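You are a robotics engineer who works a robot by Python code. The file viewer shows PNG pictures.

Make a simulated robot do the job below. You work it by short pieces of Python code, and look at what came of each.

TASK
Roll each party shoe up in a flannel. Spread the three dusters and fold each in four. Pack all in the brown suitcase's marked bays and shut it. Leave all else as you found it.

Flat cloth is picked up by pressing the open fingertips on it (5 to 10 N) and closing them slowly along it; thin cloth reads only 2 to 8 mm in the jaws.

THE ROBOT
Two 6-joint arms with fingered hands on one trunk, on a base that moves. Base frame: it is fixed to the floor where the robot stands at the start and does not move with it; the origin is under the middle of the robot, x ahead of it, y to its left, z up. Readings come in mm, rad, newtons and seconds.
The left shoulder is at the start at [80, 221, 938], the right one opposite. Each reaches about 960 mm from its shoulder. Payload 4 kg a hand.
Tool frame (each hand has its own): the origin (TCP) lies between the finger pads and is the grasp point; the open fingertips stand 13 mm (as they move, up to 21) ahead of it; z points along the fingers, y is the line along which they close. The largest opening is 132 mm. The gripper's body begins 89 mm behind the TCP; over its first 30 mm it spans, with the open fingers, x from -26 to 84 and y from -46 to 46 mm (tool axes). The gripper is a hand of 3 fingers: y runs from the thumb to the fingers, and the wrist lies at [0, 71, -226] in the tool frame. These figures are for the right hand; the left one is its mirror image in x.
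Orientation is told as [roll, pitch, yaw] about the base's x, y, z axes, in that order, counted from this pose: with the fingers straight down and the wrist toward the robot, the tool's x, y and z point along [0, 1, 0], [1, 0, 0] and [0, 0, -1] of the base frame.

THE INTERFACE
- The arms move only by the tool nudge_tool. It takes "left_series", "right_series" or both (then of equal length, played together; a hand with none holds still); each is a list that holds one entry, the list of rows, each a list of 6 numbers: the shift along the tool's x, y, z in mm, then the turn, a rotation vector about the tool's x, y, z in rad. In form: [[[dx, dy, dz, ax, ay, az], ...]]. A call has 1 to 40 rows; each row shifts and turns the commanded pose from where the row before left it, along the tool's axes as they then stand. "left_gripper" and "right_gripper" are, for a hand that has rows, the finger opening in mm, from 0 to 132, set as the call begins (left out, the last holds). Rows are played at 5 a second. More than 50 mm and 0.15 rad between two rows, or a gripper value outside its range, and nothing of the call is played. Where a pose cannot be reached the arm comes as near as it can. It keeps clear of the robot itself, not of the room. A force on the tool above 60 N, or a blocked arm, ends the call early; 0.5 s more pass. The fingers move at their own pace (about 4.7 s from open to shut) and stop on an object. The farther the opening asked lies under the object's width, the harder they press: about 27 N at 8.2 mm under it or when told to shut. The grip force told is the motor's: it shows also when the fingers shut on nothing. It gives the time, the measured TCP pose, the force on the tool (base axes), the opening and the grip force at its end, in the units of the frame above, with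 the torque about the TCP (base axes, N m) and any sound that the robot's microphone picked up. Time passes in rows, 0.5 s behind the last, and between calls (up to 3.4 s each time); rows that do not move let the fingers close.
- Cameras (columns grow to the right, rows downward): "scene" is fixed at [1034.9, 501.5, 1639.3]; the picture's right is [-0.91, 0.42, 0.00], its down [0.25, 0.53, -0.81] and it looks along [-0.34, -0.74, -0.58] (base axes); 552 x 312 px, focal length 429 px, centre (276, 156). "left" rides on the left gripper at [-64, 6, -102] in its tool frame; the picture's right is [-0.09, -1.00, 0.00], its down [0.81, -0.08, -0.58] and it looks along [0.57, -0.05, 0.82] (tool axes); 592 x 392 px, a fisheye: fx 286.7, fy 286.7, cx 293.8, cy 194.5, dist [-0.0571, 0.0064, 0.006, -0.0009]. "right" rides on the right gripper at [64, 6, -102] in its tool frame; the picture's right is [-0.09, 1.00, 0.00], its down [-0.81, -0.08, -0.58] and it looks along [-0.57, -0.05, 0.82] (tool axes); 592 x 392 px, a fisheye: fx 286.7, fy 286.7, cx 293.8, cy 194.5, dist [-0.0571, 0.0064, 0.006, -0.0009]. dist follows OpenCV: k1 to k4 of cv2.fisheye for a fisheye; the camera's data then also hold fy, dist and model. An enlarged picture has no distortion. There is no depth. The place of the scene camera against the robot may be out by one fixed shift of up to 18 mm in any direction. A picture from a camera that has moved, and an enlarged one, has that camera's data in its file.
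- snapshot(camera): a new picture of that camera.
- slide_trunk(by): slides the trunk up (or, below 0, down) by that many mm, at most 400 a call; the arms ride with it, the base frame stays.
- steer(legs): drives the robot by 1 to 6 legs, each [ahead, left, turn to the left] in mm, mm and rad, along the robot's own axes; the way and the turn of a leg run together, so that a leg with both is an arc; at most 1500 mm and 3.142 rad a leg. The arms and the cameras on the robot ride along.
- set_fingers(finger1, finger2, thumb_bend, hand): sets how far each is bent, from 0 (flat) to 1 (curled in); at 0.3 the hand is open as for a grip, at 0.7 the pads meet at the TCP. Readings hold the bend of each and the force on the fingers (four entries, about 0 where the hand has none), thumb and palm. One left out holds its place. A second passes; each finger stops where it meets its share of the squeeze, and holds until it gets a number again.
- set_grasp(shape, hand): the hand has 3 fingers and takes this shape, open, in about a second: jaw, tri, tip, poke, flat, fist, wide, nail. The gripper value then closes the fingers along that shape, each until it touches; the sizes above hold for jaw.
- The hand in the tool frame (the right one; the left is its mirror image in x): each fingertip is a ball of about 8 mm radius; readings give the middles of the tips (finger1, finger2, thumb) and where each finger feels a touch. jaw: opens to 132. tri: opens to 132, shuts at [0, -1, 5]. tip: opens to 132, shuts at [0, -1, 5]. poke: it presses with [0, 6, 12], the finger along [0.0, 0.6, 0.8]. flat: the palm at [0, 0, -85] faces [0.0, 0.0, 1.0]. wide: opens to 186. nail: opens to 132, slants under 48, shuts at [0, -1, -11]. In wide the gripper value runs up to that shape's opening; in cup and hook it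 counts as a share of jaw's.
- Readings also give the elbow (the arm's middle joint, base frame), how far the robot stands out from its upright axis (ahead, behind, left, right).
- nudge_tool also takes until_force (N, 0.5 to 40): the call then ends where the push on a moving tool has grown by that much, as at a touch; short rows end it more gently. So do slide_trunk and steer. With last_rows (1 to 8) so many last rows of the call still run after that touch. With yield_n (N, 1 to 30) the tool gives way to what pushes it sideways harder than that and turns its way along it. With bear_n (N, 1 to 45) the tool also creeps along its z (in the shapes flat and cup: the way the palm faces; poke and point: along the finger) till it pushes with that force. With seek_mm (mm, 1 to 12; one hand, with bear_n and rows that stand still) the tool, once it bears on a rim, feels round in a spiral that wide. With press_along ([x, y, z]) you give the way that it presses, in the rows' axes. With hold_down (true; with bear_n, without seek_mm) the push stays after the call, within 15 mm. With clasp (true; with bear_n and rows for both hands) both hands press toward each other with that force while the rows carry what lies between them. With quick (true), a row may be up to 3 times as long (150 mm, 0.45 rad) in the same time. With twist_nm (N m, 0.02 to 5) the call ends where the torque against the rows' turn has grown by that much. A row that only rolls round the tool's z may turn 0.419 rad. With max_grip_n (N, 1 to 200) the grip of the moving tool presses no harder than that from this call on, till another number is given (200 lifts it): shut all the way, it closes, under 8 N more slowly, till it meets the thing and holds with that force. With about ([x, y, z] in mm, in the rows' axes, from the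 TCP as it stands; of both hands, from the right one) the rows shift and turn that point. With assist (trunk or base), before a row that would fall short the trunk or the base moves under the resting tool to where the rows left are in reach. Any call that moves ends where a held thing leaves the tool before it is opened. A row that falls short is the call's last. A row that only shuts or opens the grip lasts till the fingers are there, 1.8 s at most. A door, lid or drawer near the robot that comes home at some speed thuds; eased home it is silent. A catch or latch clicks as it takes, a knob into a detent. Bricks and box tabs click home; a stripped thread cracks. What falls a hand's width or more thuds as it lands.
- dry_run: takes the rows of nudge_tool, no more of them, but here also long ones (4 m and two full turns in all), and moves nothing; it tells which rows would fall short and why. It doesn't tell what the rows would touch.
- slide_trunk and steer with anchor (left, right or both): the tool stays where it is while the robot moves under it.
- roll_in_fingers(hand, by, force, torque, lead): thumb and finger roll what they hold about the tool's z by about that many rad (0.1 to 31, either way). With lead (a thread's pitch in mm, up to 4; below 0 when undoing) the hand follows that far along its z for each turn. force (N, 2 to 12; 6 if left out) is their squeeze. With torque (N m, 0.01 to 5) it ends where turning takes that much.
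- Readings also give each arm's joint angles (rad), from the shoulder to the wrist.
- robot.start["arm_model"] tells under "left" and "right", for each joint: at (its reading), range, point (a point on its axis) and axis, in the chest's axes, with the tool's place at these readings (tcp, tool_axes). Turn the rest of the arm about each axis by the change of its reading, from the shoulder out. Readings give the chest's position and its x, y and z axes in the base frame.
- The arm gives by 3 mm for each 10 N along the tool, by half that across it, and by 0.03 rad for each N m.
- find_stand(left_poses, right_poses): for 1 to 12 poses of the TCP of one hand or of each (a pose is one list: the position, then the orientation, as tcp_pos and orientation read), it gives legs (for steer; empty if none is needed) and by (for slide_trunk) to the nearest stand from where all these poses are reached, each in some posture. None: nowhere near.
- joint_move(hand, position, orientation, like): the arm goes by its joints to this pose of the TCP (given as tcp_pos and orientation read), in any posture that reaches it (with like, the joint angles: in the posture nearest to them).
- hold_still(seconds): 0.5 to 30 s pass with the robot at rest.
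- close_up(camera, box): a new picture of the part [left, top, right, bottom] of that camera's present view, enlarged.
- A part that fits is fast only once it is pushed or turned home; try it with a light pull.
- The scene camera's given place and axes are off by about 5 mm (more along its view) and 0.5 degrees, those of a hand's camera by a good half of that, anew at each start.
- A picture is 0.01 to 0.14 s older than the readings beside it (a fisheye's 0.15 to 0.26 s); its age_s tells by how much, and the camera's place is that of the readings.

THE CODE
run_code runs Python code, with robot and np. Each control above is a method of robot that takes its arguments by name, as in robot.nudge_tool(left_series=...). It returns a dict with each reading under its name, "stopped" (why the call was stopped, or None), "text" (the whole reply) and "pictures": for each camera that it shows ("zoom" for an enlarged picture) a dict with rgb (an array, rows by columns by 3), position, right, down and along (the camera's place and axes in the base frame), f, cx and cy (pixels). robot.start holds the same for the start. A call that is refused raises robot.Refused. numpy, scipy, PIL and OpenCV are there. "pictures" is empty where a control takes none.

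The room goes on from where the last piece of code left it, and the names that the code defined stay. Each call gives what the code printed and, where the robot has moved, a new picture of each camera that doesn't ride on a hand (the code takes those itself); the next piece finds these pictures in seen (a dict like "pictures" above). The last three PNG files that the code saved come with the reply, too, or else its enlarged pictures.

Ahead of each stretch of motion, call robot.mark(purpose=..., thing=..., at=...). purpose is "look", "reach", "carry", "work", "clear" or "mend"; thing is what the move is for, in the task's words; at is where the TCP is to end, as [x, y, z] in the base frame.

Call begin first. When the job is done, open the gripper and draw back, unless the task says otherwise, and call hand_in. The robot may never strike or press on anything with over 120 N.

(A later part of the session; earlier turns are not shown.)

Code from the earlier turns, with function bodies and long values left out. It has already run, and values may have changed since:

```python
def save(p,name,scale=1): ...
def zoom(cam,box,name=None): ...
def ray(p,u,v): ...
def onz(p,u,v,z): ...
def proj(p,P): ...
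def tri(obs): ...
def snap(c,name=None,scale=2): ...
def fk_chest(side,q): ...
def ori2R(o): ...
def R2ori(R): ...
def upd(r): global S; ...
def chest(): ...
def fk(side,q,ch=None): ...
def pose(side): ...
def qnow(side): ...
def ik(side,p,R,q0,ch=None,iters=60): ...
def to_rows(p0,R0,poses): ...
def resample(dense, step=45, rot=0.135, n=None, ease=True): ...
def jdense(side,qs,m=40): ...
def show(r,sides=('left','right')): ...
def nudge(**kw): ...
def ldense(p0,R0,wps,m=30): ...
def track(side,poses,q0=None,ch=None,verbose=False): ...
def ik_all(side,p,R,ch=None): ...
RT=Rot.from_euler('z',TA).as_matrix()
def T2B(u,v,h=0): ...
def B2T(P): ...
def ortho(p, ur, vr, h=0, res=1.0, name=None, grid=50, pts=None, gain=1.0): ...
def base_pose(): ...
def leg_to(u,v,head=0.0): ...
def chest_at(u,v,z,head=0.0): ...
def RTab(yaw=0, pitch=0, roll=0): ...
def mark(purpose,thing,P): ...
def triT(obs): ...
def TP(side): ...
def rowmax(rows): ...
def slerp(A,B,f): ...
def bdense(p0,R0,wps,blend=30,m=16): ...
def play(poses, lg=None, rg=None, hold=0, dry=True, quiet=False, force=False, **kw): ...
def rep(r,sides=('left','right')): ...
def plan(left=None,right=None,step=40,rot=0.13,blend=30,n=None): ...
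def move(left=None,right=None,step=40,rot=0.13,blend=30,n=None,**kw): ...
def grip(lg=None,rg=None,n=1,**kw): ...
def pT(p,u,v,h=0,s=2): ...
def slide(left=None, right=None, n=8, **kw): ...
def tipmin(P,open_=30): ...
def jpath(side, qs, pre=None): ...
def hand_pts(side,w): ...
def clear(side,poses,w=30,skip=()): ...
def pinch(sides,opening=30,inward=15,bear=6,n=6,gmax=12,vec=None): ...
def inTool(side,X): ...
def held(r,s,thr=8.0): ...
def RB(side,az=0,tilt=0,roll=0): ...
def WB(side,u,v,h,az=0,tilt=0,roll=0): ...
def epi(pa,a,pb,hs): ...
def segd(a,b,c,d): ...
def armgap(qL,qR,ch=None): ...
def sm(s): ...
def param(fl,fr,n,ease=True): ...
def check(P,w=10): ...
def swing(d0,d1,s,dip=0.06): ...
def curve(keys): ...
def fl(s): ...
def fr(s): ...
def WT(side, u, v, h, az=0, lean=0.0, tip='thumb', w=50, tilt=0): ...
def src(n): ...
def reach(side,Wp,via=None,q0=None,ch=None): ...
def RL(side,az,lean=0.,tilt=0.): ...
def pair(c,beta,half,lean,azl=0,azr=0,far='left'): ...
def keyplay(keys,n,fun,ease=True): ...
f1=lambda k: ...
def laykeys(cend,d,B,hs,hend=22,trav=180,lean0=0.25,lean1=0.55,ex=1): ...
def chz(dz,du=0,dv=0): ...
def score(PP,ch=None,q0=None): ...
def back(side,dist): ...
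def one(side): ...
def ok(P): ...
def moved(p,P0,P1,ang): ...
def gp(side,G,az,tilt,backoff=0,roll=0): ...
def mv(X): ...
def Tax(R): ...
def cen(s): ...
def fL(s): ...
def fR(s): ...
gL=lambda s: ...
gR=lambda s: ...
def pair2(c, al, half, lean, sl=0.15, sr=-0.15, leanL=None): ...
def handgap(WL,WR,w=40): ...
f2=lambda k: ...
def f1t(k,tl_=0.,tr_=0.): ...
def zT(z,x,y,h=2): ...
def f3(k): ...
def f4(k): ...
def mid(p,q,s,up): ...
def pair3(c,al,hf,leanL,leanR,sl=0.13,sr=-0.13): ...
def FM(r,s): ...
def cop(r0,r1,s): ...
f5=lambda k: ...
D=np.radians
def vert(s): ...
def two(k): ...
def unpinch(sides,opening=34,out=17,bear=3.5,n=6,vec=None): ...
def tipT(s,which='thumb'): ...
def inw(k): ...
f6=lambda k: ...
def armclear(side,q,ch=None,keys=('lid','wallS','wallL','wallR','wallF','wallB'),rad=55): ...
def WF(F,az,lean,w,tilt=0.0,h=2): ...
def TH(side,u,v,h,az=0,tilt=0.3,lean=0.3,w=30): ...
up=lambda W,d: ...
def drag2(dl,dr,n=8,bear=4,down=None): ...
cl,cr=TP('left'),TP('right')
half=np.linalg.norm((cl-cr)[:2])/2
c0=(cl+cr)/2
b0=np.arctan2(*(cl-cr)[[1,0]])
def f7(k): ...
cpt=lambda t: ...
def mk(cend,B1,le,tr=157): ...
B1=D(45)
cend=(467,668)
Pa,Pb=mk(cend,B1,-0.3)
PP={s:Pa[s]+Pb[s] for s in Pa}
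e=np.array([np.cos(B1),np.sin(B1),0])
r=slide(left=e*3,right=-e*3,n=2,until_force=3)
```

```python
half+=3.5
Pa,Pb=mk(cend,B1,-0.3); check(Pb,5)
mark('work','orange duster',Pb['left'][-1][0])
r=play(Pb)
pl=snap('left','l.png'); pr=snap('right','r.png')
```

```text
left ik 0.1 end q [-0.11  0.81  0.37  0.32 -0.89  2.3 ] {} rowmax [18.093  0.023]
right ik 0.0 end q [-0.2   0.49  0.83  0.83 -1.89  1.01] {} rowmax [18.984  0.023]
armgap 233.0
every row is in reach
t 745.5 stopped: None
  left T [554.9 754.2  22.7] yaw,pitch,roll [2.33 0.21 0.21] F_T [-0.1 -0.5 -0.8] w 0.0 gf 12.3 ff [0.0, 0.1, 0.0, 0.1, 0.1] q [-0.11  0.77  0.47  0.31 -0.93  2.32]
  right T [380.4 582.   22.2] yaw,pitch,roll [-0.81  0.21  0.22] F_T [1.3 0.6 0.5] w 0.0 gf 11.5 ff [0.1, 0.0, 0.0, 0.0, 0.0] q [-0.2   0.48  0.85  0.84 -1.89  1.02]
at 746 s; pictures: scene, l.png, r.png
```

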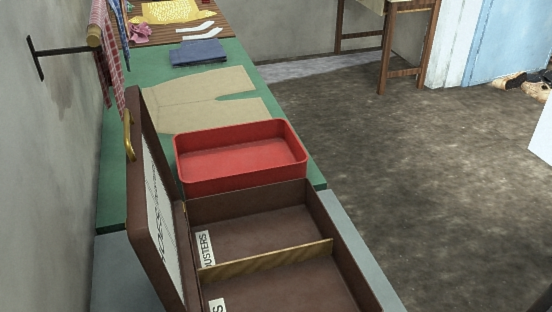

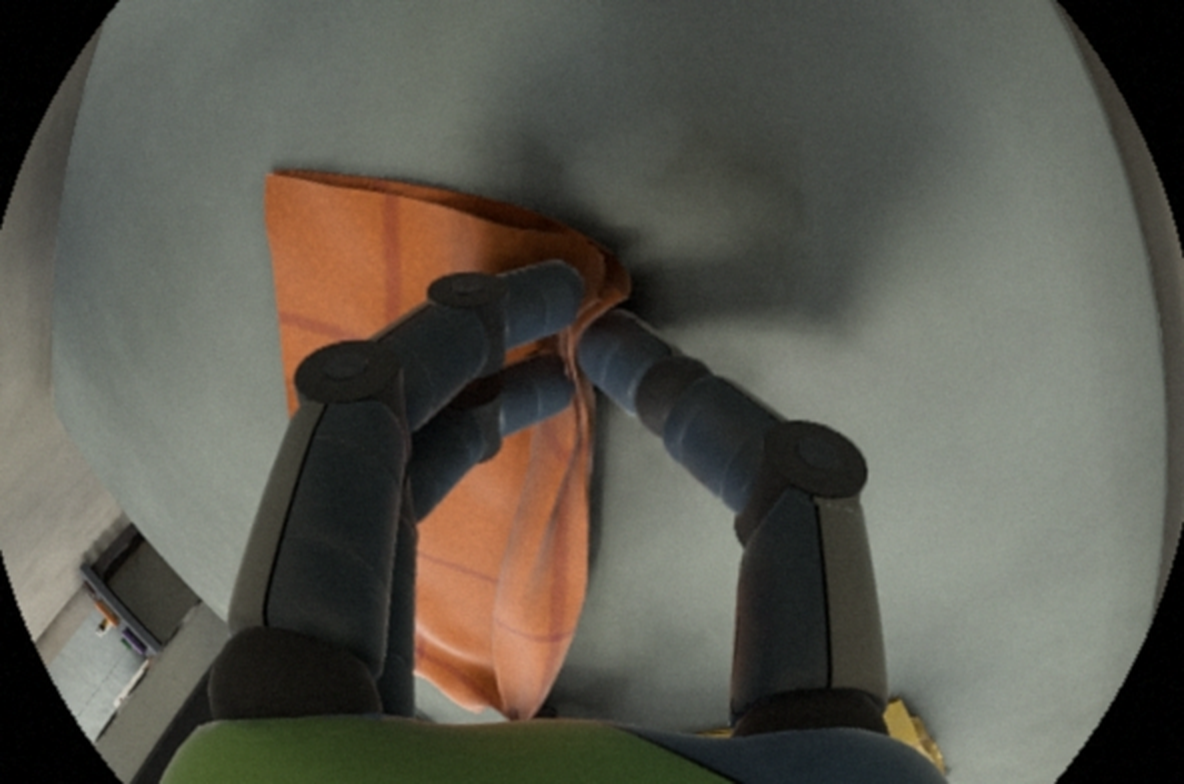

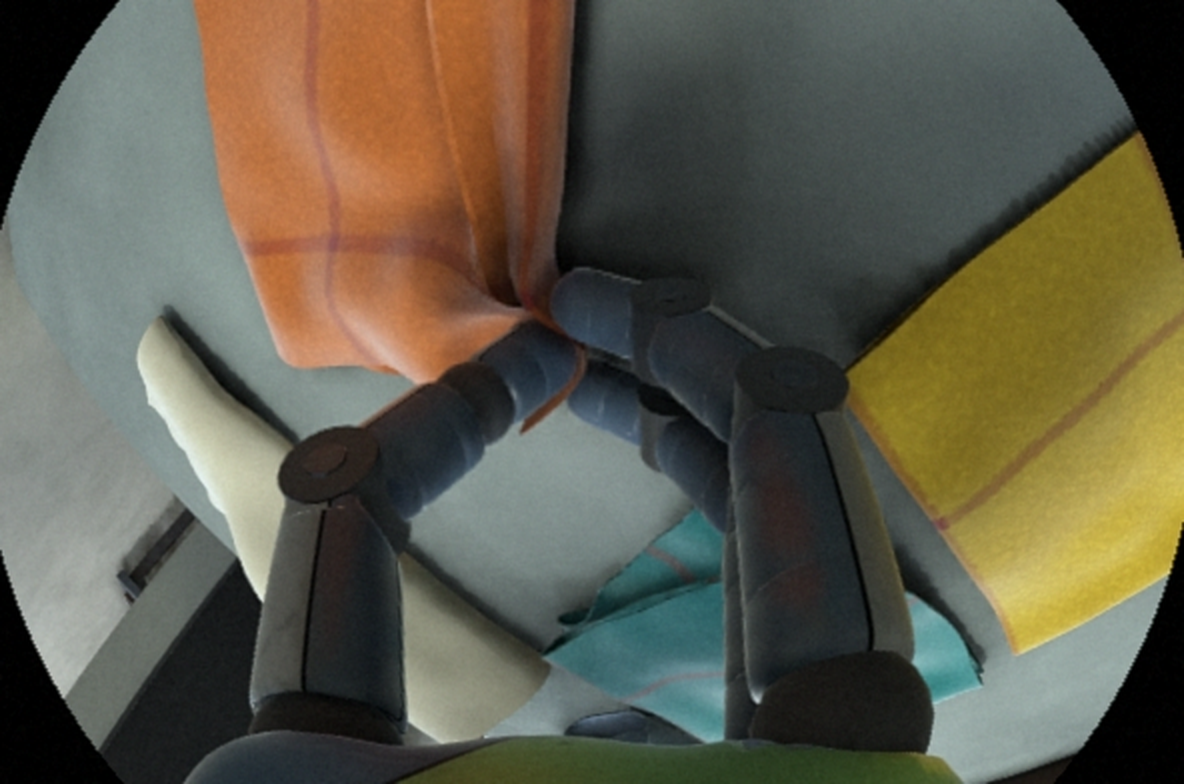

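```python
mark('clear','orange duster',pose('left')[0]+[0,0,55])
r=grip(34,34,n=4)
r=upd(robot.slide_trunk(by=56))
W=pair3((428,708,105),D(-45),56,0.0,0.04,0.17,-0.10)
kl=[(T2B(470,810,100),RL('left',D(5),-0.1,0.08)),W['left']]
kr=[(T2B(425,605,100),RL('right',D(5),-0.1,-0.05)),W['right']]
P=plan(kl,kr,step=30,rot=0.14,blend=25)
check(P,42); print([handgap(a,b,42) for a,b in zip(P['left'],P['right'])])
```

```text
t 747.1 stopped: None
  left T [554.7 754.5  22.5] yaw,pitch,roll [2.33 0.21 0.21] F_T [ 0.9  0.  -0.9] w 34.3 gf 0.2 ff [0.0, 0.0, 0.0, 0.0, 0.0] q [-0.11  0.77  0.46  0.31 -0.93  2.32]
  right T [380.2 582.   22.1] yaw,pitch,roll [-0.81  0.21  0.22] F_T [0.9 0.1 0.4] w 34.7 gf 0.0 ff [0.0, 0.0, 0.0, 0.0, 0.1] q [-0.2   0.48  0.85  0.84 -1.89  1.02]
  > left_mean force: [0.58, -0.05, -0.96]
  > right_mean force: [0.84, 0.18, 0.35]
left ik 0.1 end q [ 0.01  0.2   1.42  0.63 -1.98  0.87] {} rowmax [18.948  0.136]
right ik 0.0 end q [-0.44  0.44  1.08  0.35 -0.94  2.71] {} rowmax [11.553  0.133]
armgap 112.0
every row is in reach
[np.float64(119.3), np.float64(113.6), np.float64(106.8), np.float64(108.8), np.float64(99.7), np.float64(72.3), np.float64(48.9), np.float64(36.8), np.float64(46.1), np.float64(46.1), np.float64(31.4), np.float64(31.3), np.float64(25.7)]
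at 748 s; pictures: scene
```

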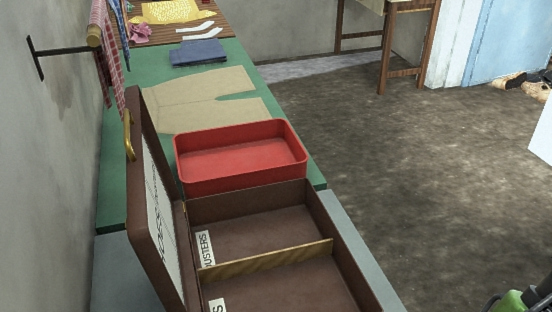

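```python
pl=snap('left','l.png'); pr=snap('right','r.png')
```

```text
at 748 s; pictures: l.png, r.png
```

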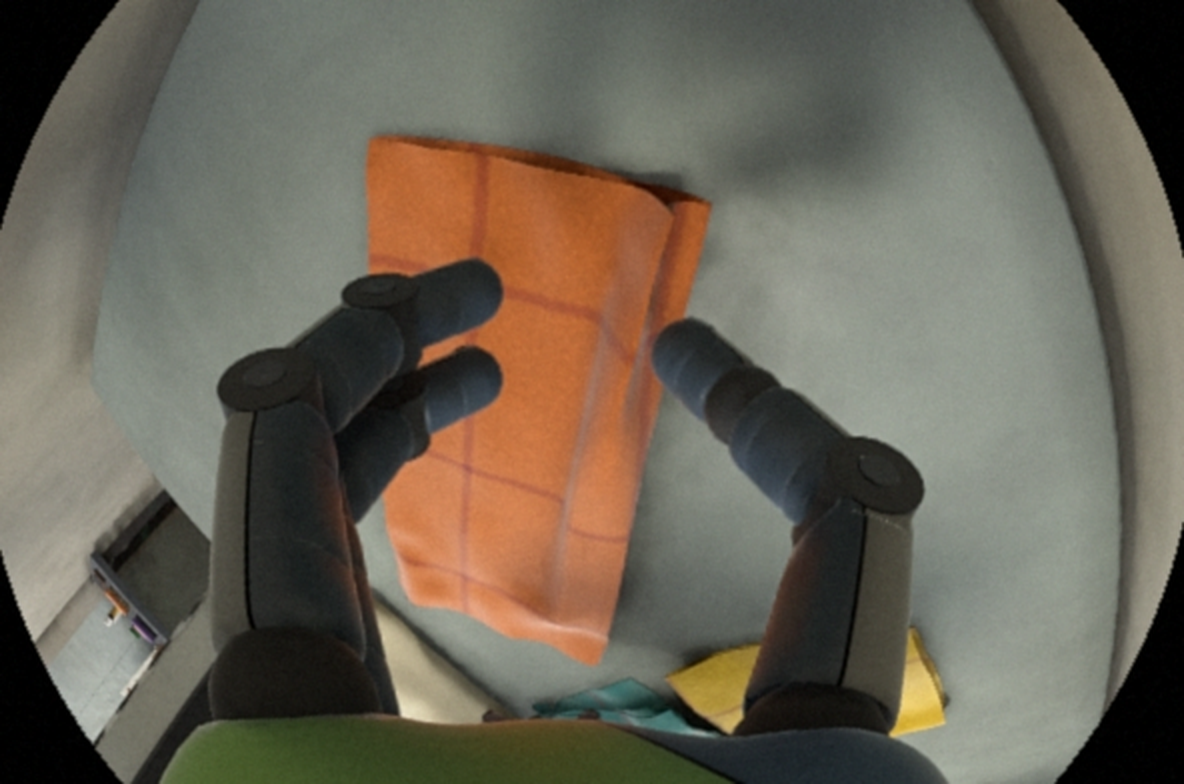

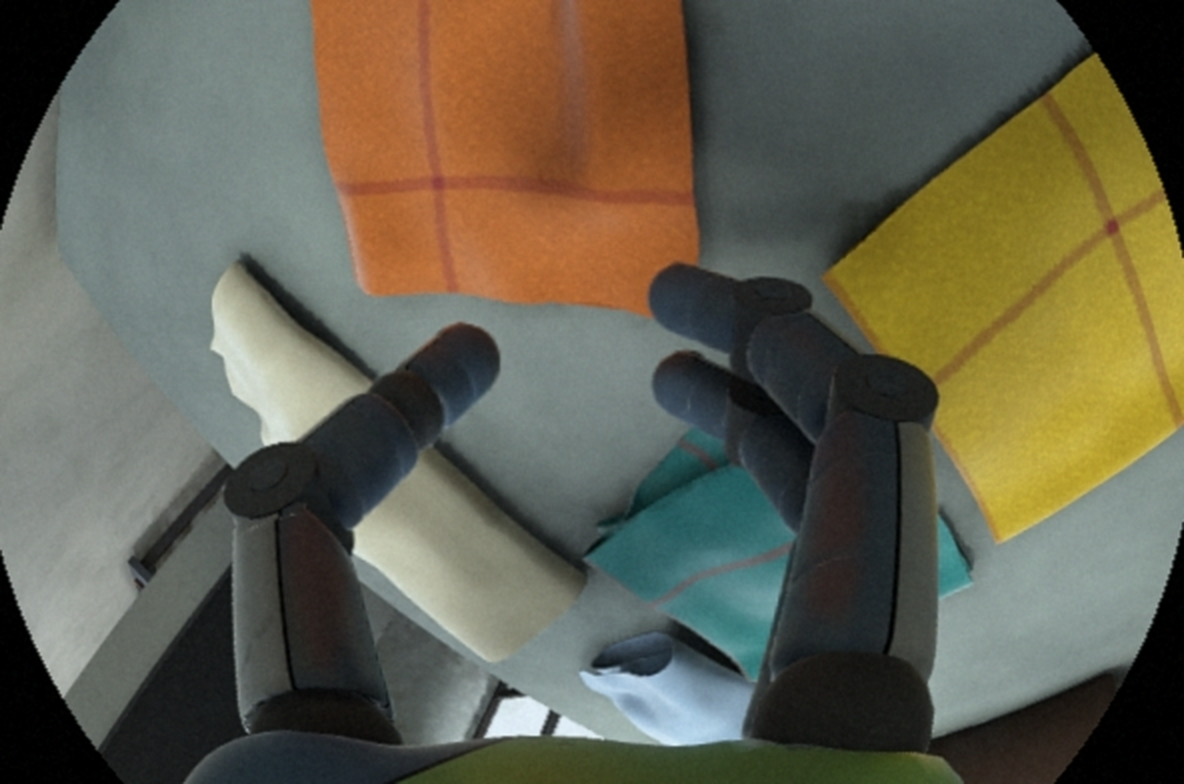

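```python
mark('reach','orange duster',W['left'][0])
r=play(P,lg=42,rg=42)
pl=snap('left','l.png'); pr=snap('right','r.png')
ortho(pr,(250,620),(510,900),h=4,res=0.5,name='o1.png',gain=1.2);
```

```text
t 752.5 stopped: None
  left T [388.2 746.7 104.5] yaw,pitch,roll [ 0.78 -0.12 -0.12] F_T [ 1.6  0.9 -0.9] w 41.8 gf 0.1 ff [0.1, 0.1, 0.1, 0.1, 0.0] q [ 0.    0.19  1.42  0.64 -1.98  0.87]
  right T [467.  668.6 104.7] yaw,pitch,roll [-2.36  0.1   0.03] F_T [0.2 0.  0.4] w 42.2 gf 0.0 ff [0.0, 0.1, 0.0, 0.0, 0.0] q [-0.45  0.44  1.09  0.34 -0.94  2.72]
at 752 s; pictures: scene, l.png, r.png, o1.png
```

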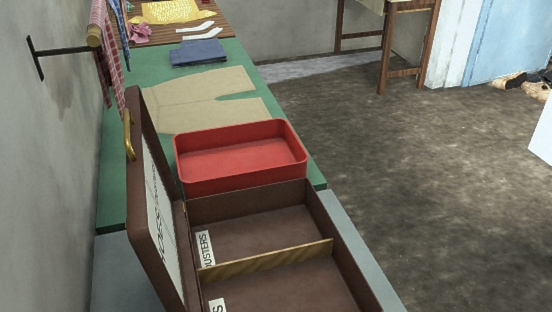

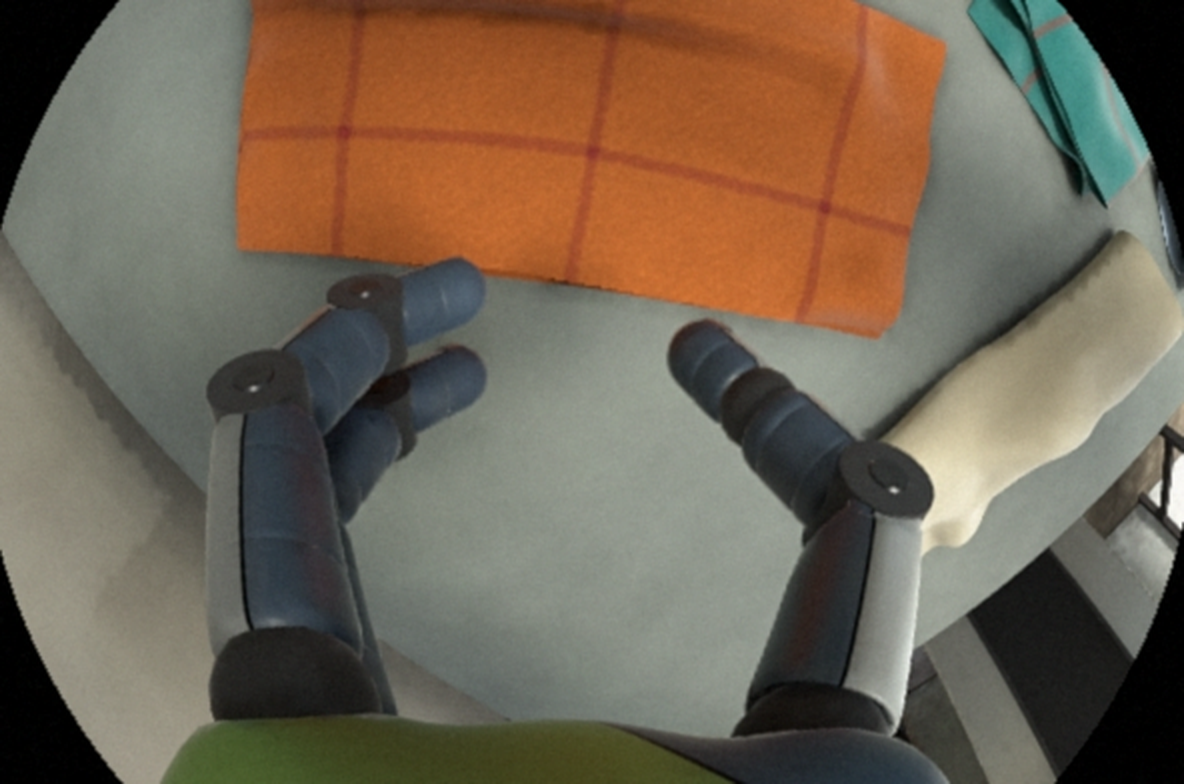

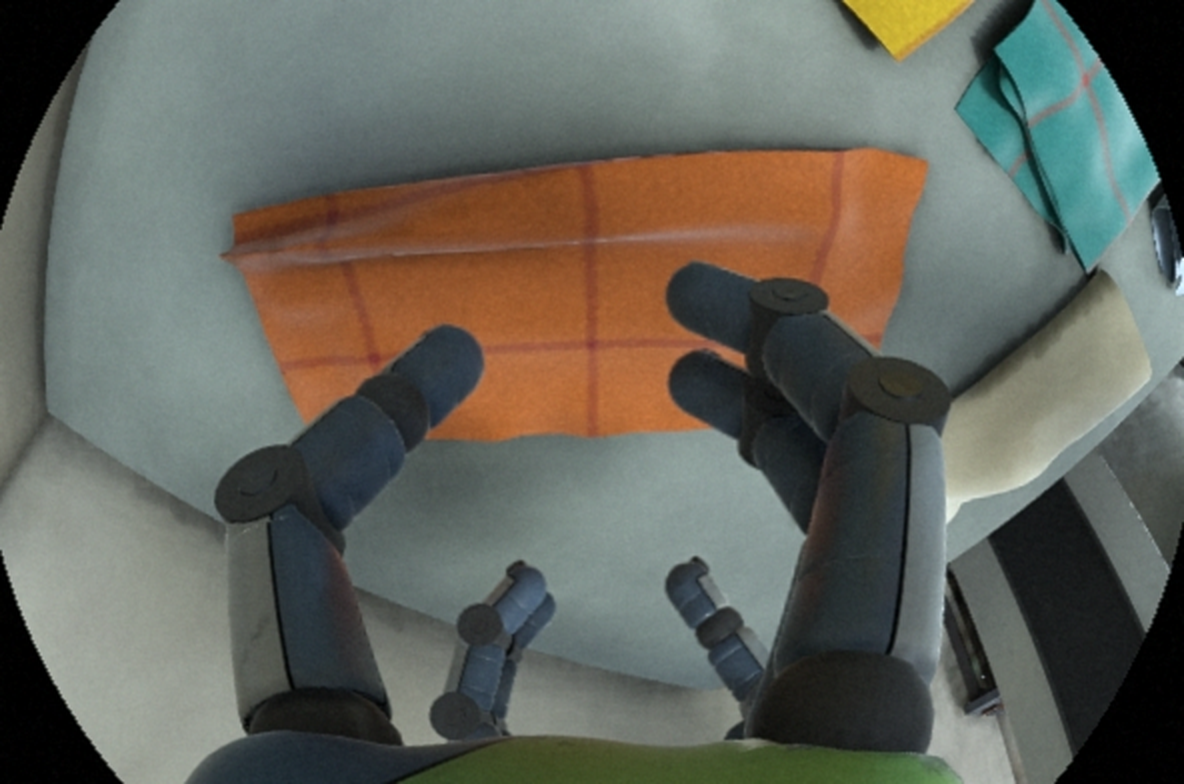

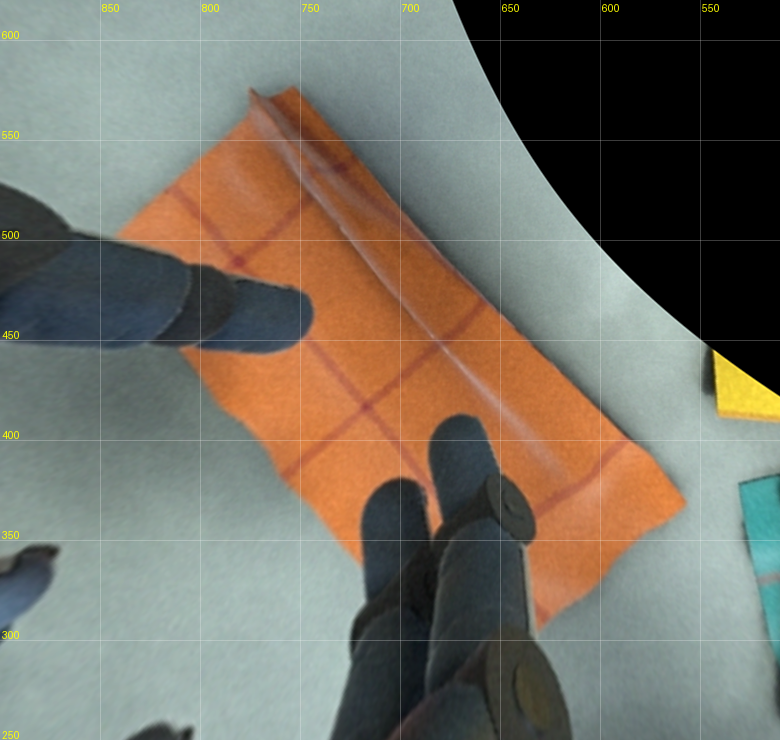

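```python
for nm,a,b in [('dot',(594,153),(592,345)),('edge',(571,283),(593,436))]:
    print(nm,triT([(pl,a[0]/2,a[1]/2),(pr,b[0]/2,b[1]/2)]),pT(pl,*a,5),pT(pr,*b,5))
Sp=pT(pr,586,166,9); E=pT(pl,571,283,4); print(E,Sp,np.linalg.norm(E-Sp))
e=(Sp-E)[:2]; L_=np.linalg.norm(e); e/=L_; al=np.arctan2(e[1],e[0]); print(np.degrees(al))
cc=E[:2]+e*(L_/2+2); print(cc)
W=pair3((*cc,27),al,46,0.0,0.015,0.16,-0.13); print(handgap(W['left'],W['right'],42))
Wu=pair3((*cc,45),al,48,0.0,0.015,0.16,-0.13)
P=plan([Wu['left'],W['left']],[Wu['right'],W['right']],step=22,blend=12); check(P,42)
mark('reach','orange duster',W['left'][0])
r0=play(P,hold=2)
pl=snap('left','l.png'); pr=snap('right','r.png')
```

```text
dot (array([416.9, 717.5,   3.9]), array([0.5, 0.5])) [417.3 717.8   5. ] [417.1 716.6   5. ]
edge (array([384.8, 755.4,   8.5]), array([0.4, 0.4])) [384.5 756.3   5. ] [382.1 757.7   5. ]
[384.3 756.5   4. ] [470.2 656.7   9. ] 131.77196211637735
-49.280715860512544
[428.555 705.084]
11.7
left ik 0.0 end q [-0.02  0.3   1.04  0.56 -1.79  0.67] {} rowmax [19.627  0.025]
right ik 0.0 end q [-0.45  0.49  0.76  0.45 -0.64  2.64] {} rowmax [19.556  0.029]
armgap 92.0
every row is in reach
t 754.1 stopped: None
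  left T [397.8 740.7  27.4] yaw,pitch,roll [ 0.71 -0.1  -0.12] F_T [ 1.1  0.8 -0.9] w 41.8 gf 0.1 ff [0.0, 0.1, 0.0, 0.0, 0.0] q [-0.02  0.29  1.06  0.56 -1.8   0.68]
  right T [458.1 670.8  27.5] yaw,pitch,roll [-2.43  0.09  0.09] F_T [-0.   0.3  0.1] w 42.2 gf 0.0 ff [0.0, 0.0, 0.1, 0.0, 0.0] q [-0.44  0.47  0.79  0.45 -0.65  2.65]
  > left_mean force: [1.48, 0.44, -1.25]
  > right_mean force: [0.26, 0.07, 0.13]
at 754 s; pictures: scene, l.png, r.png
```

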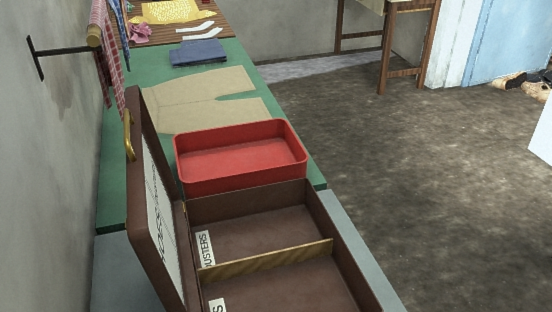

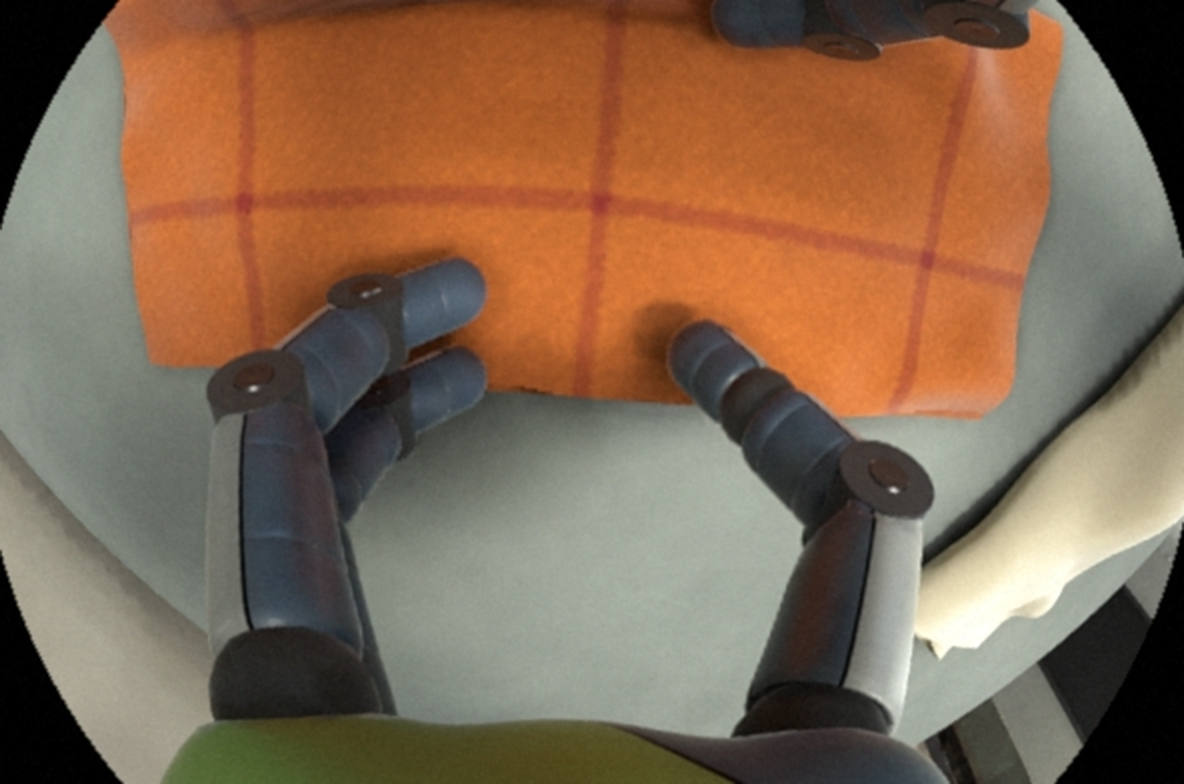

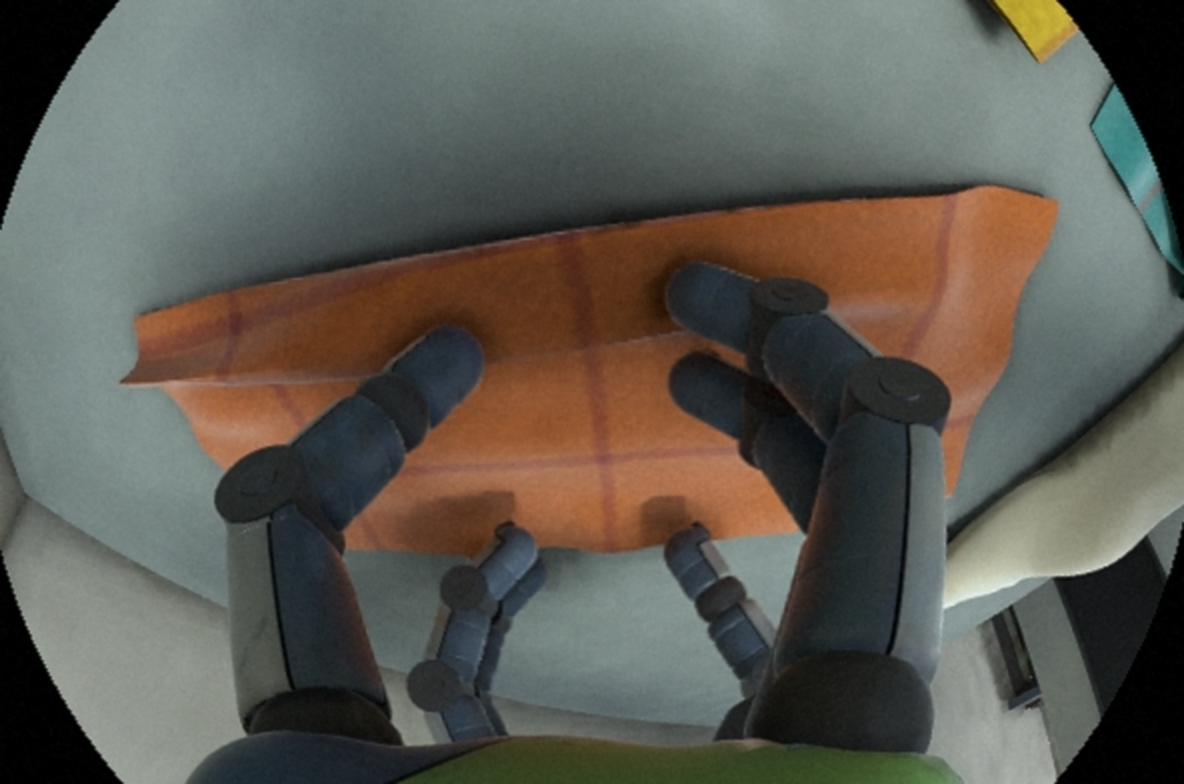

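```python
sh=np.array([np.sin(al),-np.cos(al)])*2.0+e*4.5
mark('work','orange duster',pose('left')[0])
W=pair3((*(cc+sh),18.5),al,45,0.0,0.015,0.17,-0.14); print(handgap(W['left'],W['right'],42))
r=play(plan([W['left']],[W['right']],n=2),quiet=True)
r1=grip(42,42,n=5,bear_n=7)
print(cop(r0,r1,'left'),cop(r0,r1,'right'))
r=grip(0,0,n=12,bear_n=7,max_grip_n=12); print(held(r,'left'),held(r,'right'),r['left_fingertips'],r['right_fingertips'])
pl=snap('left','l.png'); pr=snap('right','r.png')
```

```text
12.0
t 756.5 stopped: None
  left T [402.9 734.3  16.9] yaw,pitch,roll [ 0.71 -0.12 -0.12] F_T [0.5 2.3 7.4] w 41.5 gf 0.2 ff [0.0, 0.0, 0.1, 0.0, 0.1] q [-0.03  0.32  0.99  0.56 -1.74  0.65]
  right T [459.6 666.6  15.7] yaw,pitch,roll [-2.43  0.11  0.09] F_T [-0.7 -0.2  9.3] w 42.2 gf 0.0 ff [0.0, 0.0, 0.0, 0.1, 0.0] q [-0.44  0.52  0.67  0.5  -0.61  2.59]
  > left_mean force: [1.18, 1.91, 5.03]
  > right_mean force: [-0.16, -0.45, 5.82]
Fz 8.4 x 19 y 18 Fz 9.1 x 4 y 26
t 761.1 stopped: None
  left T [403.6 733.6  16.5] yaw,pitch,roll [ 0.7  -0.11 -0.13] F_T [2.8 1.7 6.8] w 0.0 gf 12.1 ff [0.1, 0.0, 0.0, 0.0, 0.0] q [-0.03  0.32  0.98  0.56 -1.74  0.65]
  right T [459.6 667.   15.8] yaw,pitch,roll [-2.43  0.1   0.1 ] F_T [-0.6 -0.5  6.9] w 0.0 gf 11.8 ff [0.0, 0.0, 0.0, 0.0, 0.5] q [-0.44  0.51  0.68  0.5  -0.61  2.58]
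  > left_mean force: [2.89, 1.52, 6.66]
  > right_mean force: [-0.76, -0.03, 6.75]
  > right_touch: [-, -, [5.3, -8.8, 16.0]]
True True [[-12.0, 5.5, 6.3], [11.8, 7.1, 4.0], [0.0, -4.9, 5.3]] [[13.1, 12.8, 5.3], [-12.0, 7.0, 6.4], [0.3, -7.5, 4.7]]
at 761 s; pictures: scene, l.png, r.png
```

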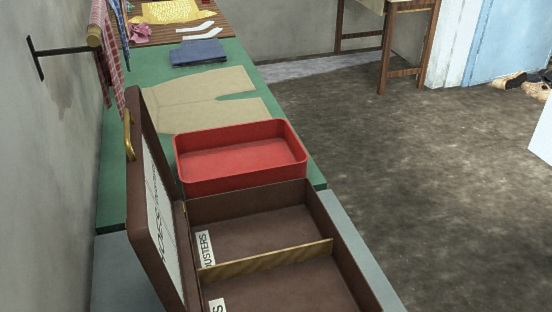

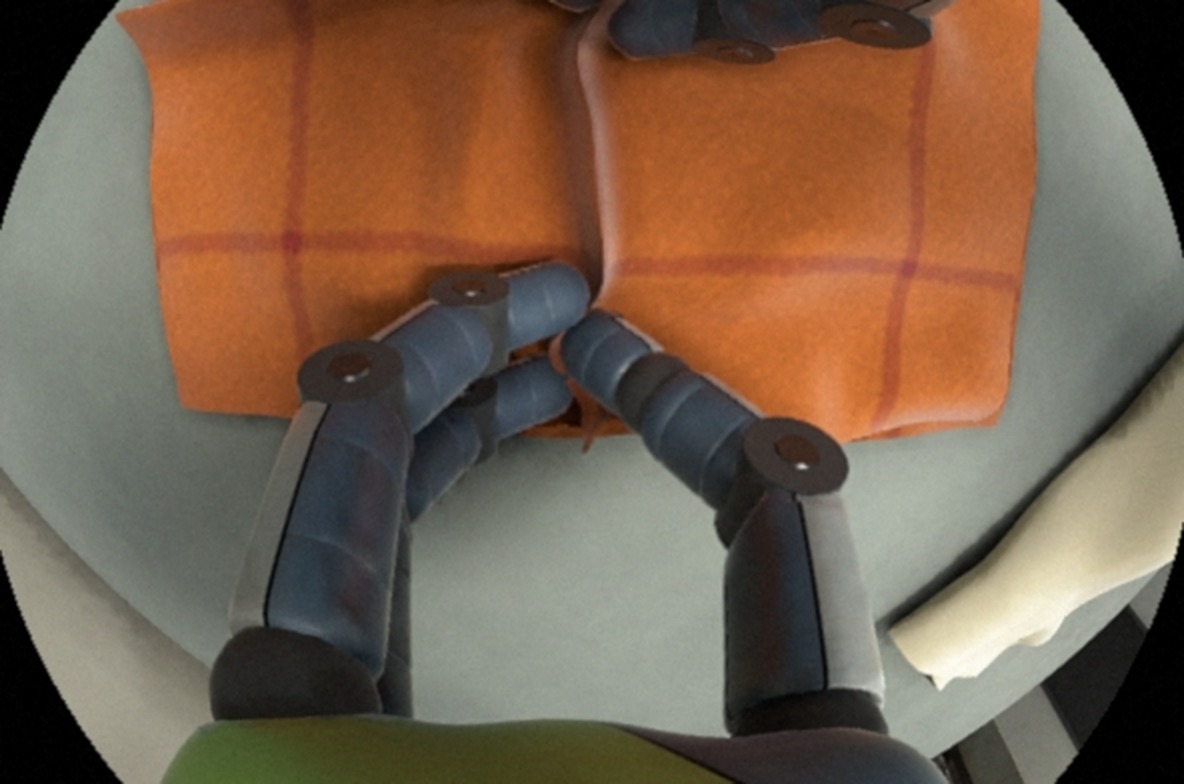

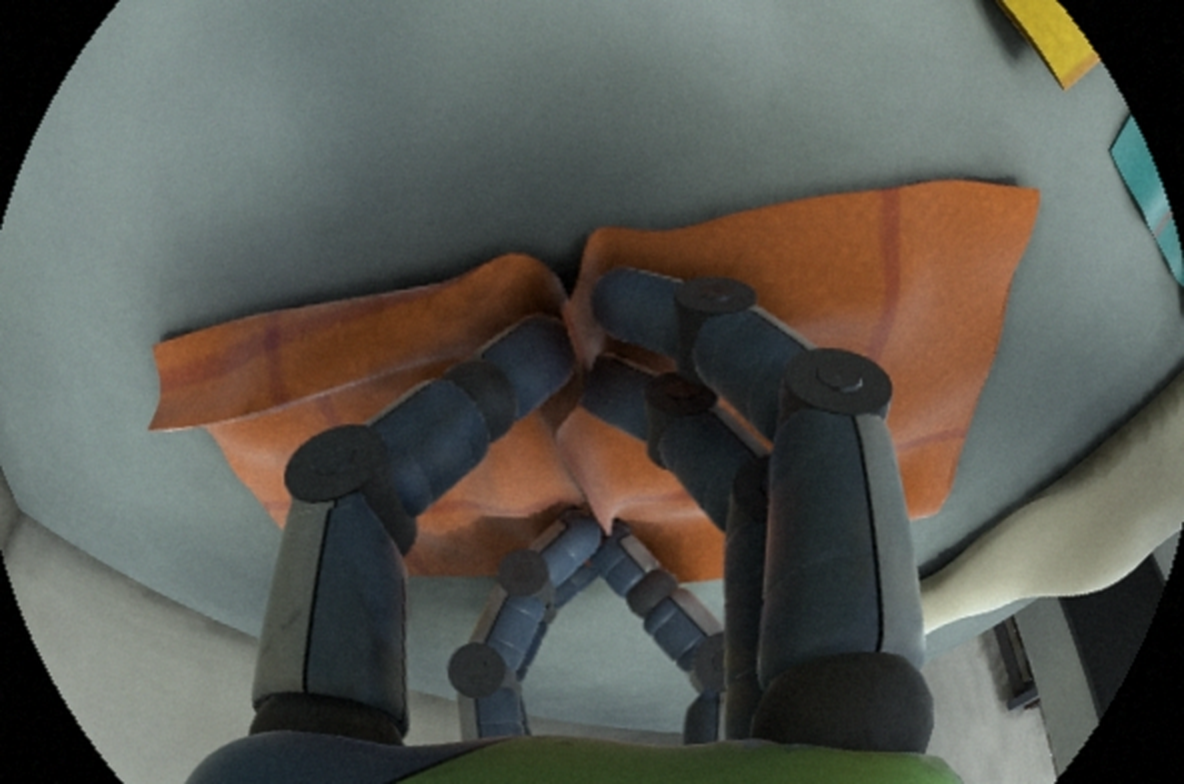

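```python
mark('mend','orange duster',pose('left')[0])
r=grip(lg=44,n=9,bear_n=3)
pl=snap('left','l.png')
```

```text
t 764.3 stopped: None
  left T [402.6 733.4  18. ] yaw,pitch,roll [ 0.71 -0.12 -0.13] F_T [0.  1.9 6.9] w 44.0 gf 0.1 ff [0.1, 0.0, 0.0, 0.0, 0.1] q [-0.03  0.31  1.    0.56 -1.74  0.65]
  > left_mean force: [0.85, 0.13, 5.09]
  > right_mean force: [-0.48, -0.49, 6.89]
  > right_touch: [-, -, [5.0, -9.5, 15.8]]
at 764 s; pictures: scene, l.png
```

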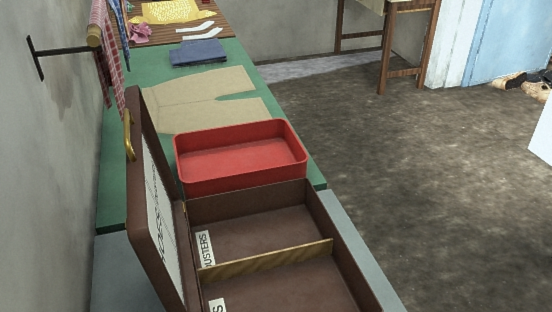

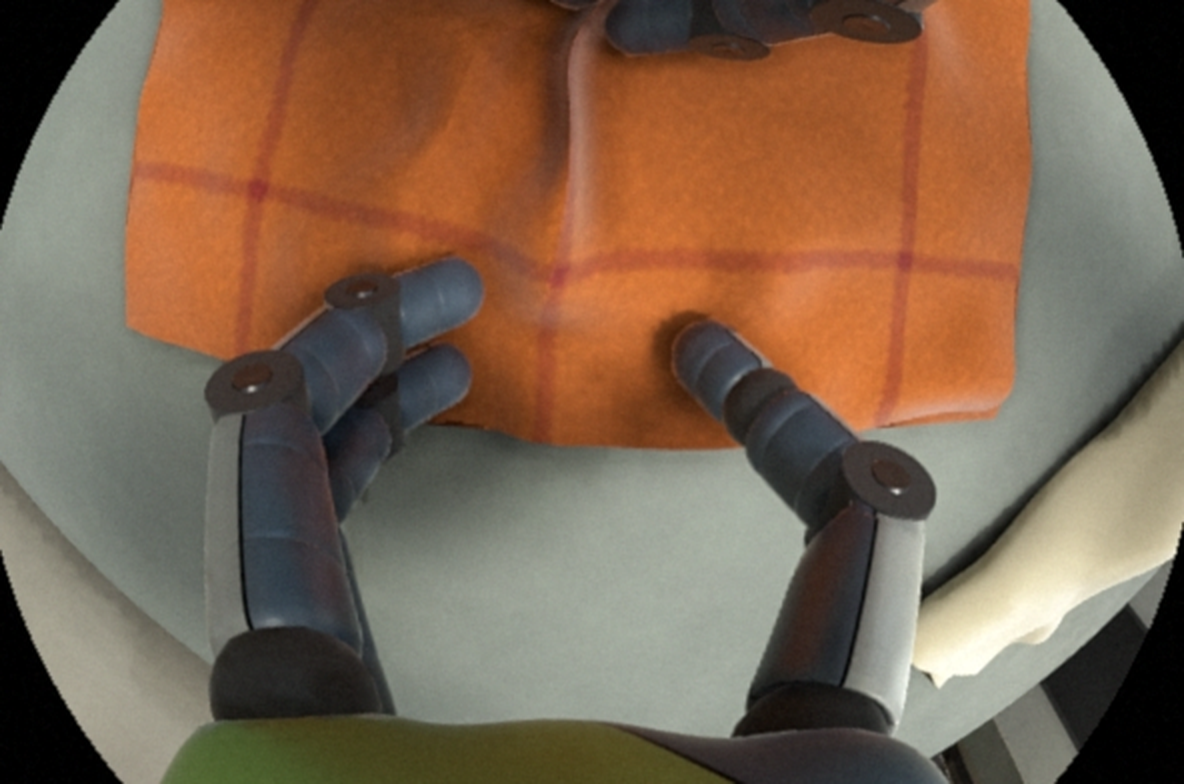

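```python
p,R=pose('left'); n_=np.array([-np.sin(al),np.cos(al)])
c=B2T(p)[:2]+n_*6-e*7
W1=(T2B(*((B2T(p)[:2]+c)/2),23),RL('left',al,-0.01,0.14)); W2=(T2B(*c,20),RL('left',al,-0.035,0.11)); print(handgap(W2,pose('right'),44))
r0=play({'left':[W1,W2]},hold=2,quiet=True)
r1=grip(44,n=5,bear_n=8); print(cop(r0,r1,'left'))
pl=snap('left','l.png')
```

```text
9.9
t 766.5 stopped: None
  left T [401.8 742.6  16.1] yaw,pitch,roll [ 0.7  -0.09 -0.07] F_T [0.5 1.8 7.5] w 43.9 gf 0.0 ff [0.0, 0.1, 0.1, 0.0, 0.0] q [-0.04  0.33  0.98  0.52 -1.75  0.68]
  > left_mean force: [0.16, 1.46, 6.74]
  > right_mean force: [-0.4, 0.81, 6.79]
  > right_touch: [-, -, [4.4, -9.1, 16.5]]
Fz 7.5 x -1 y -15
at 767 s; pictures: scene, l.png
```

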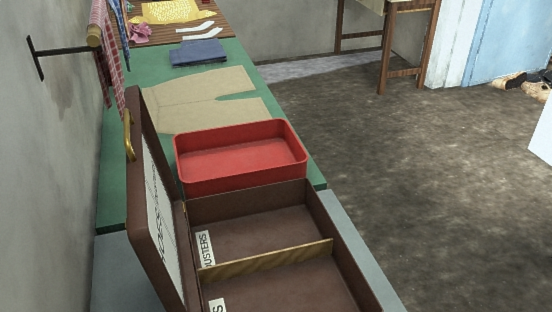

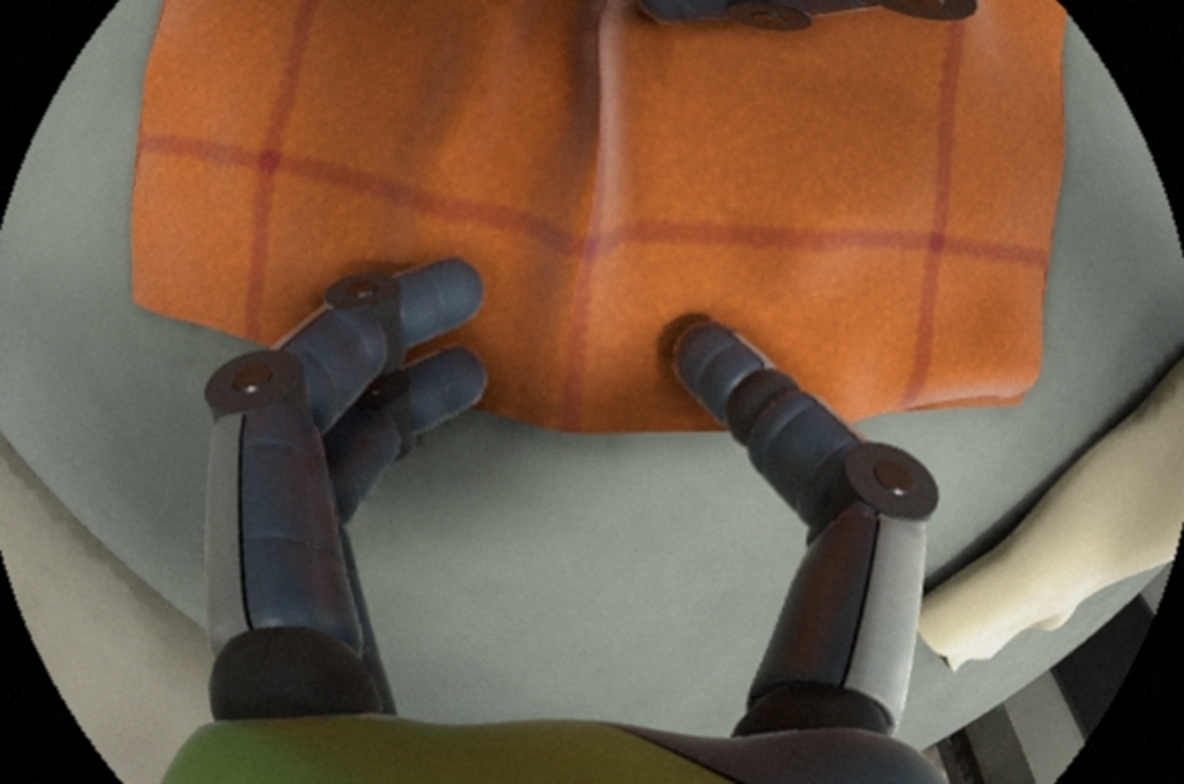

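```python
p,R=pose('left'); Rn=RL('left',al,-0.023,0.11); rv=R.T@(RT@np.array([np.cos(al),np.sin(al),0]))*(-0.012)
r1=nudge(left_series=[[[0,0,0]+[float(x) for x in rv]]+[[0.]*6]*2],bear_n=8); print(cop(r0,r1,'left'))
r=grip(0,n=12,bear_n=8,max_grip_n=12); print(r['left_fingertips'])
pl=snap('left','l.png')
```

```text
Fz 7.9 x 3 y 5
t 772.3 stopped: None
  left T [403.9 742.9  14.6] yaw,pitch,roll [ 0.7  -0.09 -0.07] F_T [1.8 1.2 7.9] w 6.3 gf 11.7 ff [0.0, 0.1, 0.0, 0.1, 0.1] q [-0.04  0.34  0.95  0.52 -1.75  0.68]
  > left_mean force: [2.35, 0.82, 7.36]
  > right_mean force: [-0.86, 1.07, 7.07]
  > right_touch: [-, -, [5.6, -9.3, 16.5]]
[[-12.6, 7.2, 5.8], [11.7, 12.7, 2.2], [-0.4, -8.1, 3.4]]
at 772 s; pictures: scene, l.png
```

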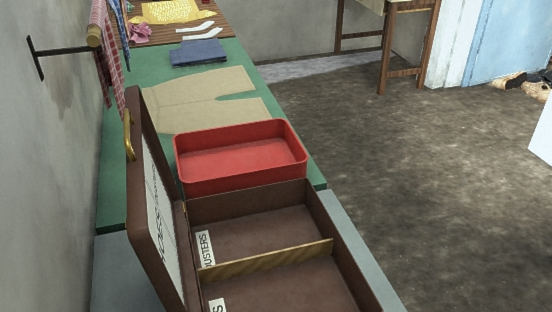

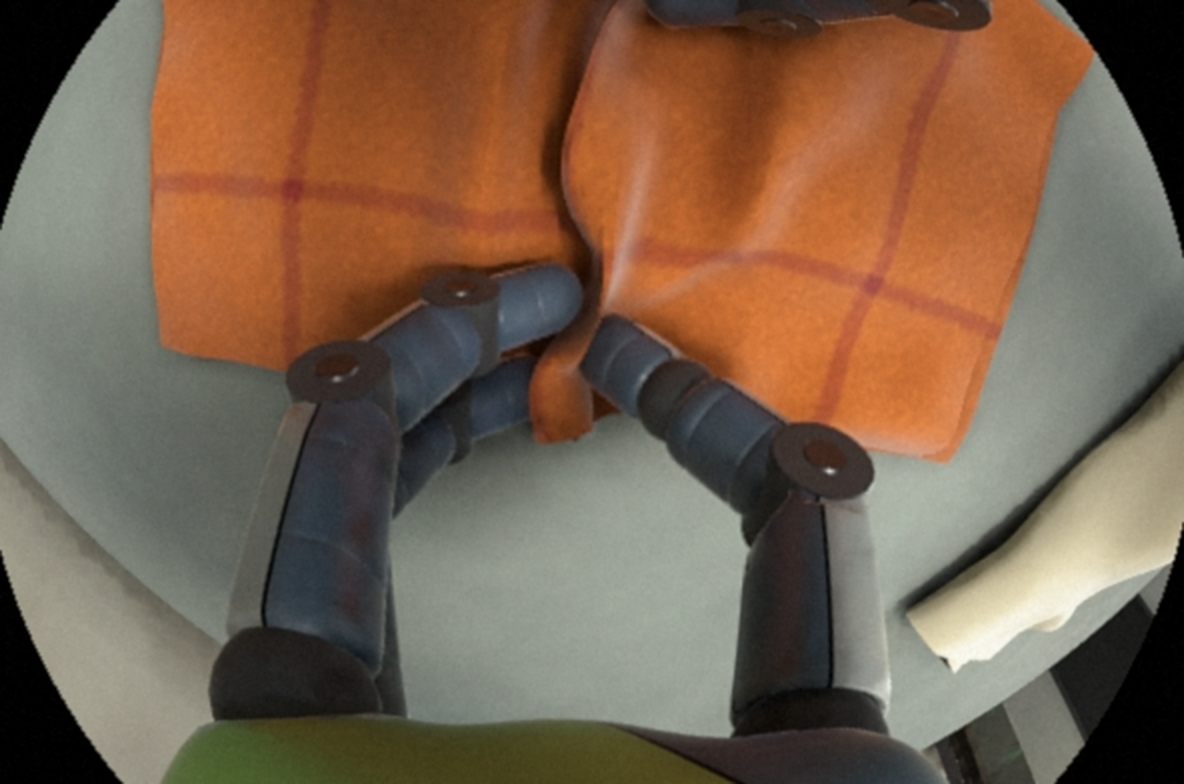

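```python
c0=(TP('left')+TP('right'))/2; hf2=np.linalg.norm(pose('left')[0]-pose('right')[0])/2; al0=np.arctan2(*(TP('right')-TP('left'))[[1,0]]); print(c0,hf2,np.degrees(al0))
f8=lambda k: pair3(k[:3],k[3],hf2+k[6],k[4],k[5],k[7],k[8])
A2=D(-10)
ka=[[*c0,al0,-0.02,0.015,0,0.11,-0.14],[c0[0],c0[1],70,al0,-0.03,0.0,1,0.14,-0.13],[c0[0],c0[1]+8,135,al0+0.2,-0.1,-0.05,1.5,0.18,-0.1],[430,770,163,A2,-0.15,-0.15,1.5,0.2,-0.08]]
Pa=keyplay(ka,15,f8); check(Pa,5); print([handgap(a,b,5) for a,b in zip(Pa['left'],Pa['right'])][::3])
mark('work','orange duster',Pa['left'][-1][0])
r=play(Pa,hold=1); print(r['left_fingertips'],r['right_fingertips'])
pl=snap('left','l.png'); pr=snap('right','r.png')
```

```text
[431.75 704.9   15.2 ] 47.14904558949204 -53.76250726682255
left ik 0.0 end q [ 0.    0.03  1.81  0.58 -1.74  1.44] {} rowmax [16.972  0.114]
right ik 0.0 end q [-0.49  0.63  0.88  0.78 -1.11  2.04] {} rowmax [18.16   0.116]
armgap 95.0
every row is in reach
[np.float64(10.8), np.float64(12.7), np.float64(13.6), np.float64(13.1), np.float64(13.6)]
t 775.8 stopped: None
  left T [380.8 779.  158.9] yaw,pitch,roll [ 1.4  -0.22  0.11] F_T [ 4.6  0.3 -2.2] w 5.4 gf 12.4 ff [0.0, 0.0, 0.0, 0.0, 0.0] q [ 0.    0.02  1.82  0.58 -1.73  1.44]
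  right T [476.4 761.2 159.7] yaw,pitch,roll [-1.75  0.06  0.16] F_T [-3.   0.4  0.4] w 0.0 gf 11.4 ff [0.0, 0.0, 0.0, 0.1, 0.0] q [-0.49  0.61  0.91  0.77 -1.11  2.06]
[[-12.6, 7.2, 5.8], [11.7, 11.8, 3.4], [0.2, -7.0, 2.3]] [[11.9, 10.2, 3.2], [-12.0, 7.0, 6.4], [0.3, -7.5, 4.7]]
at 776 s; pictures: scene, l.png, r.png
```

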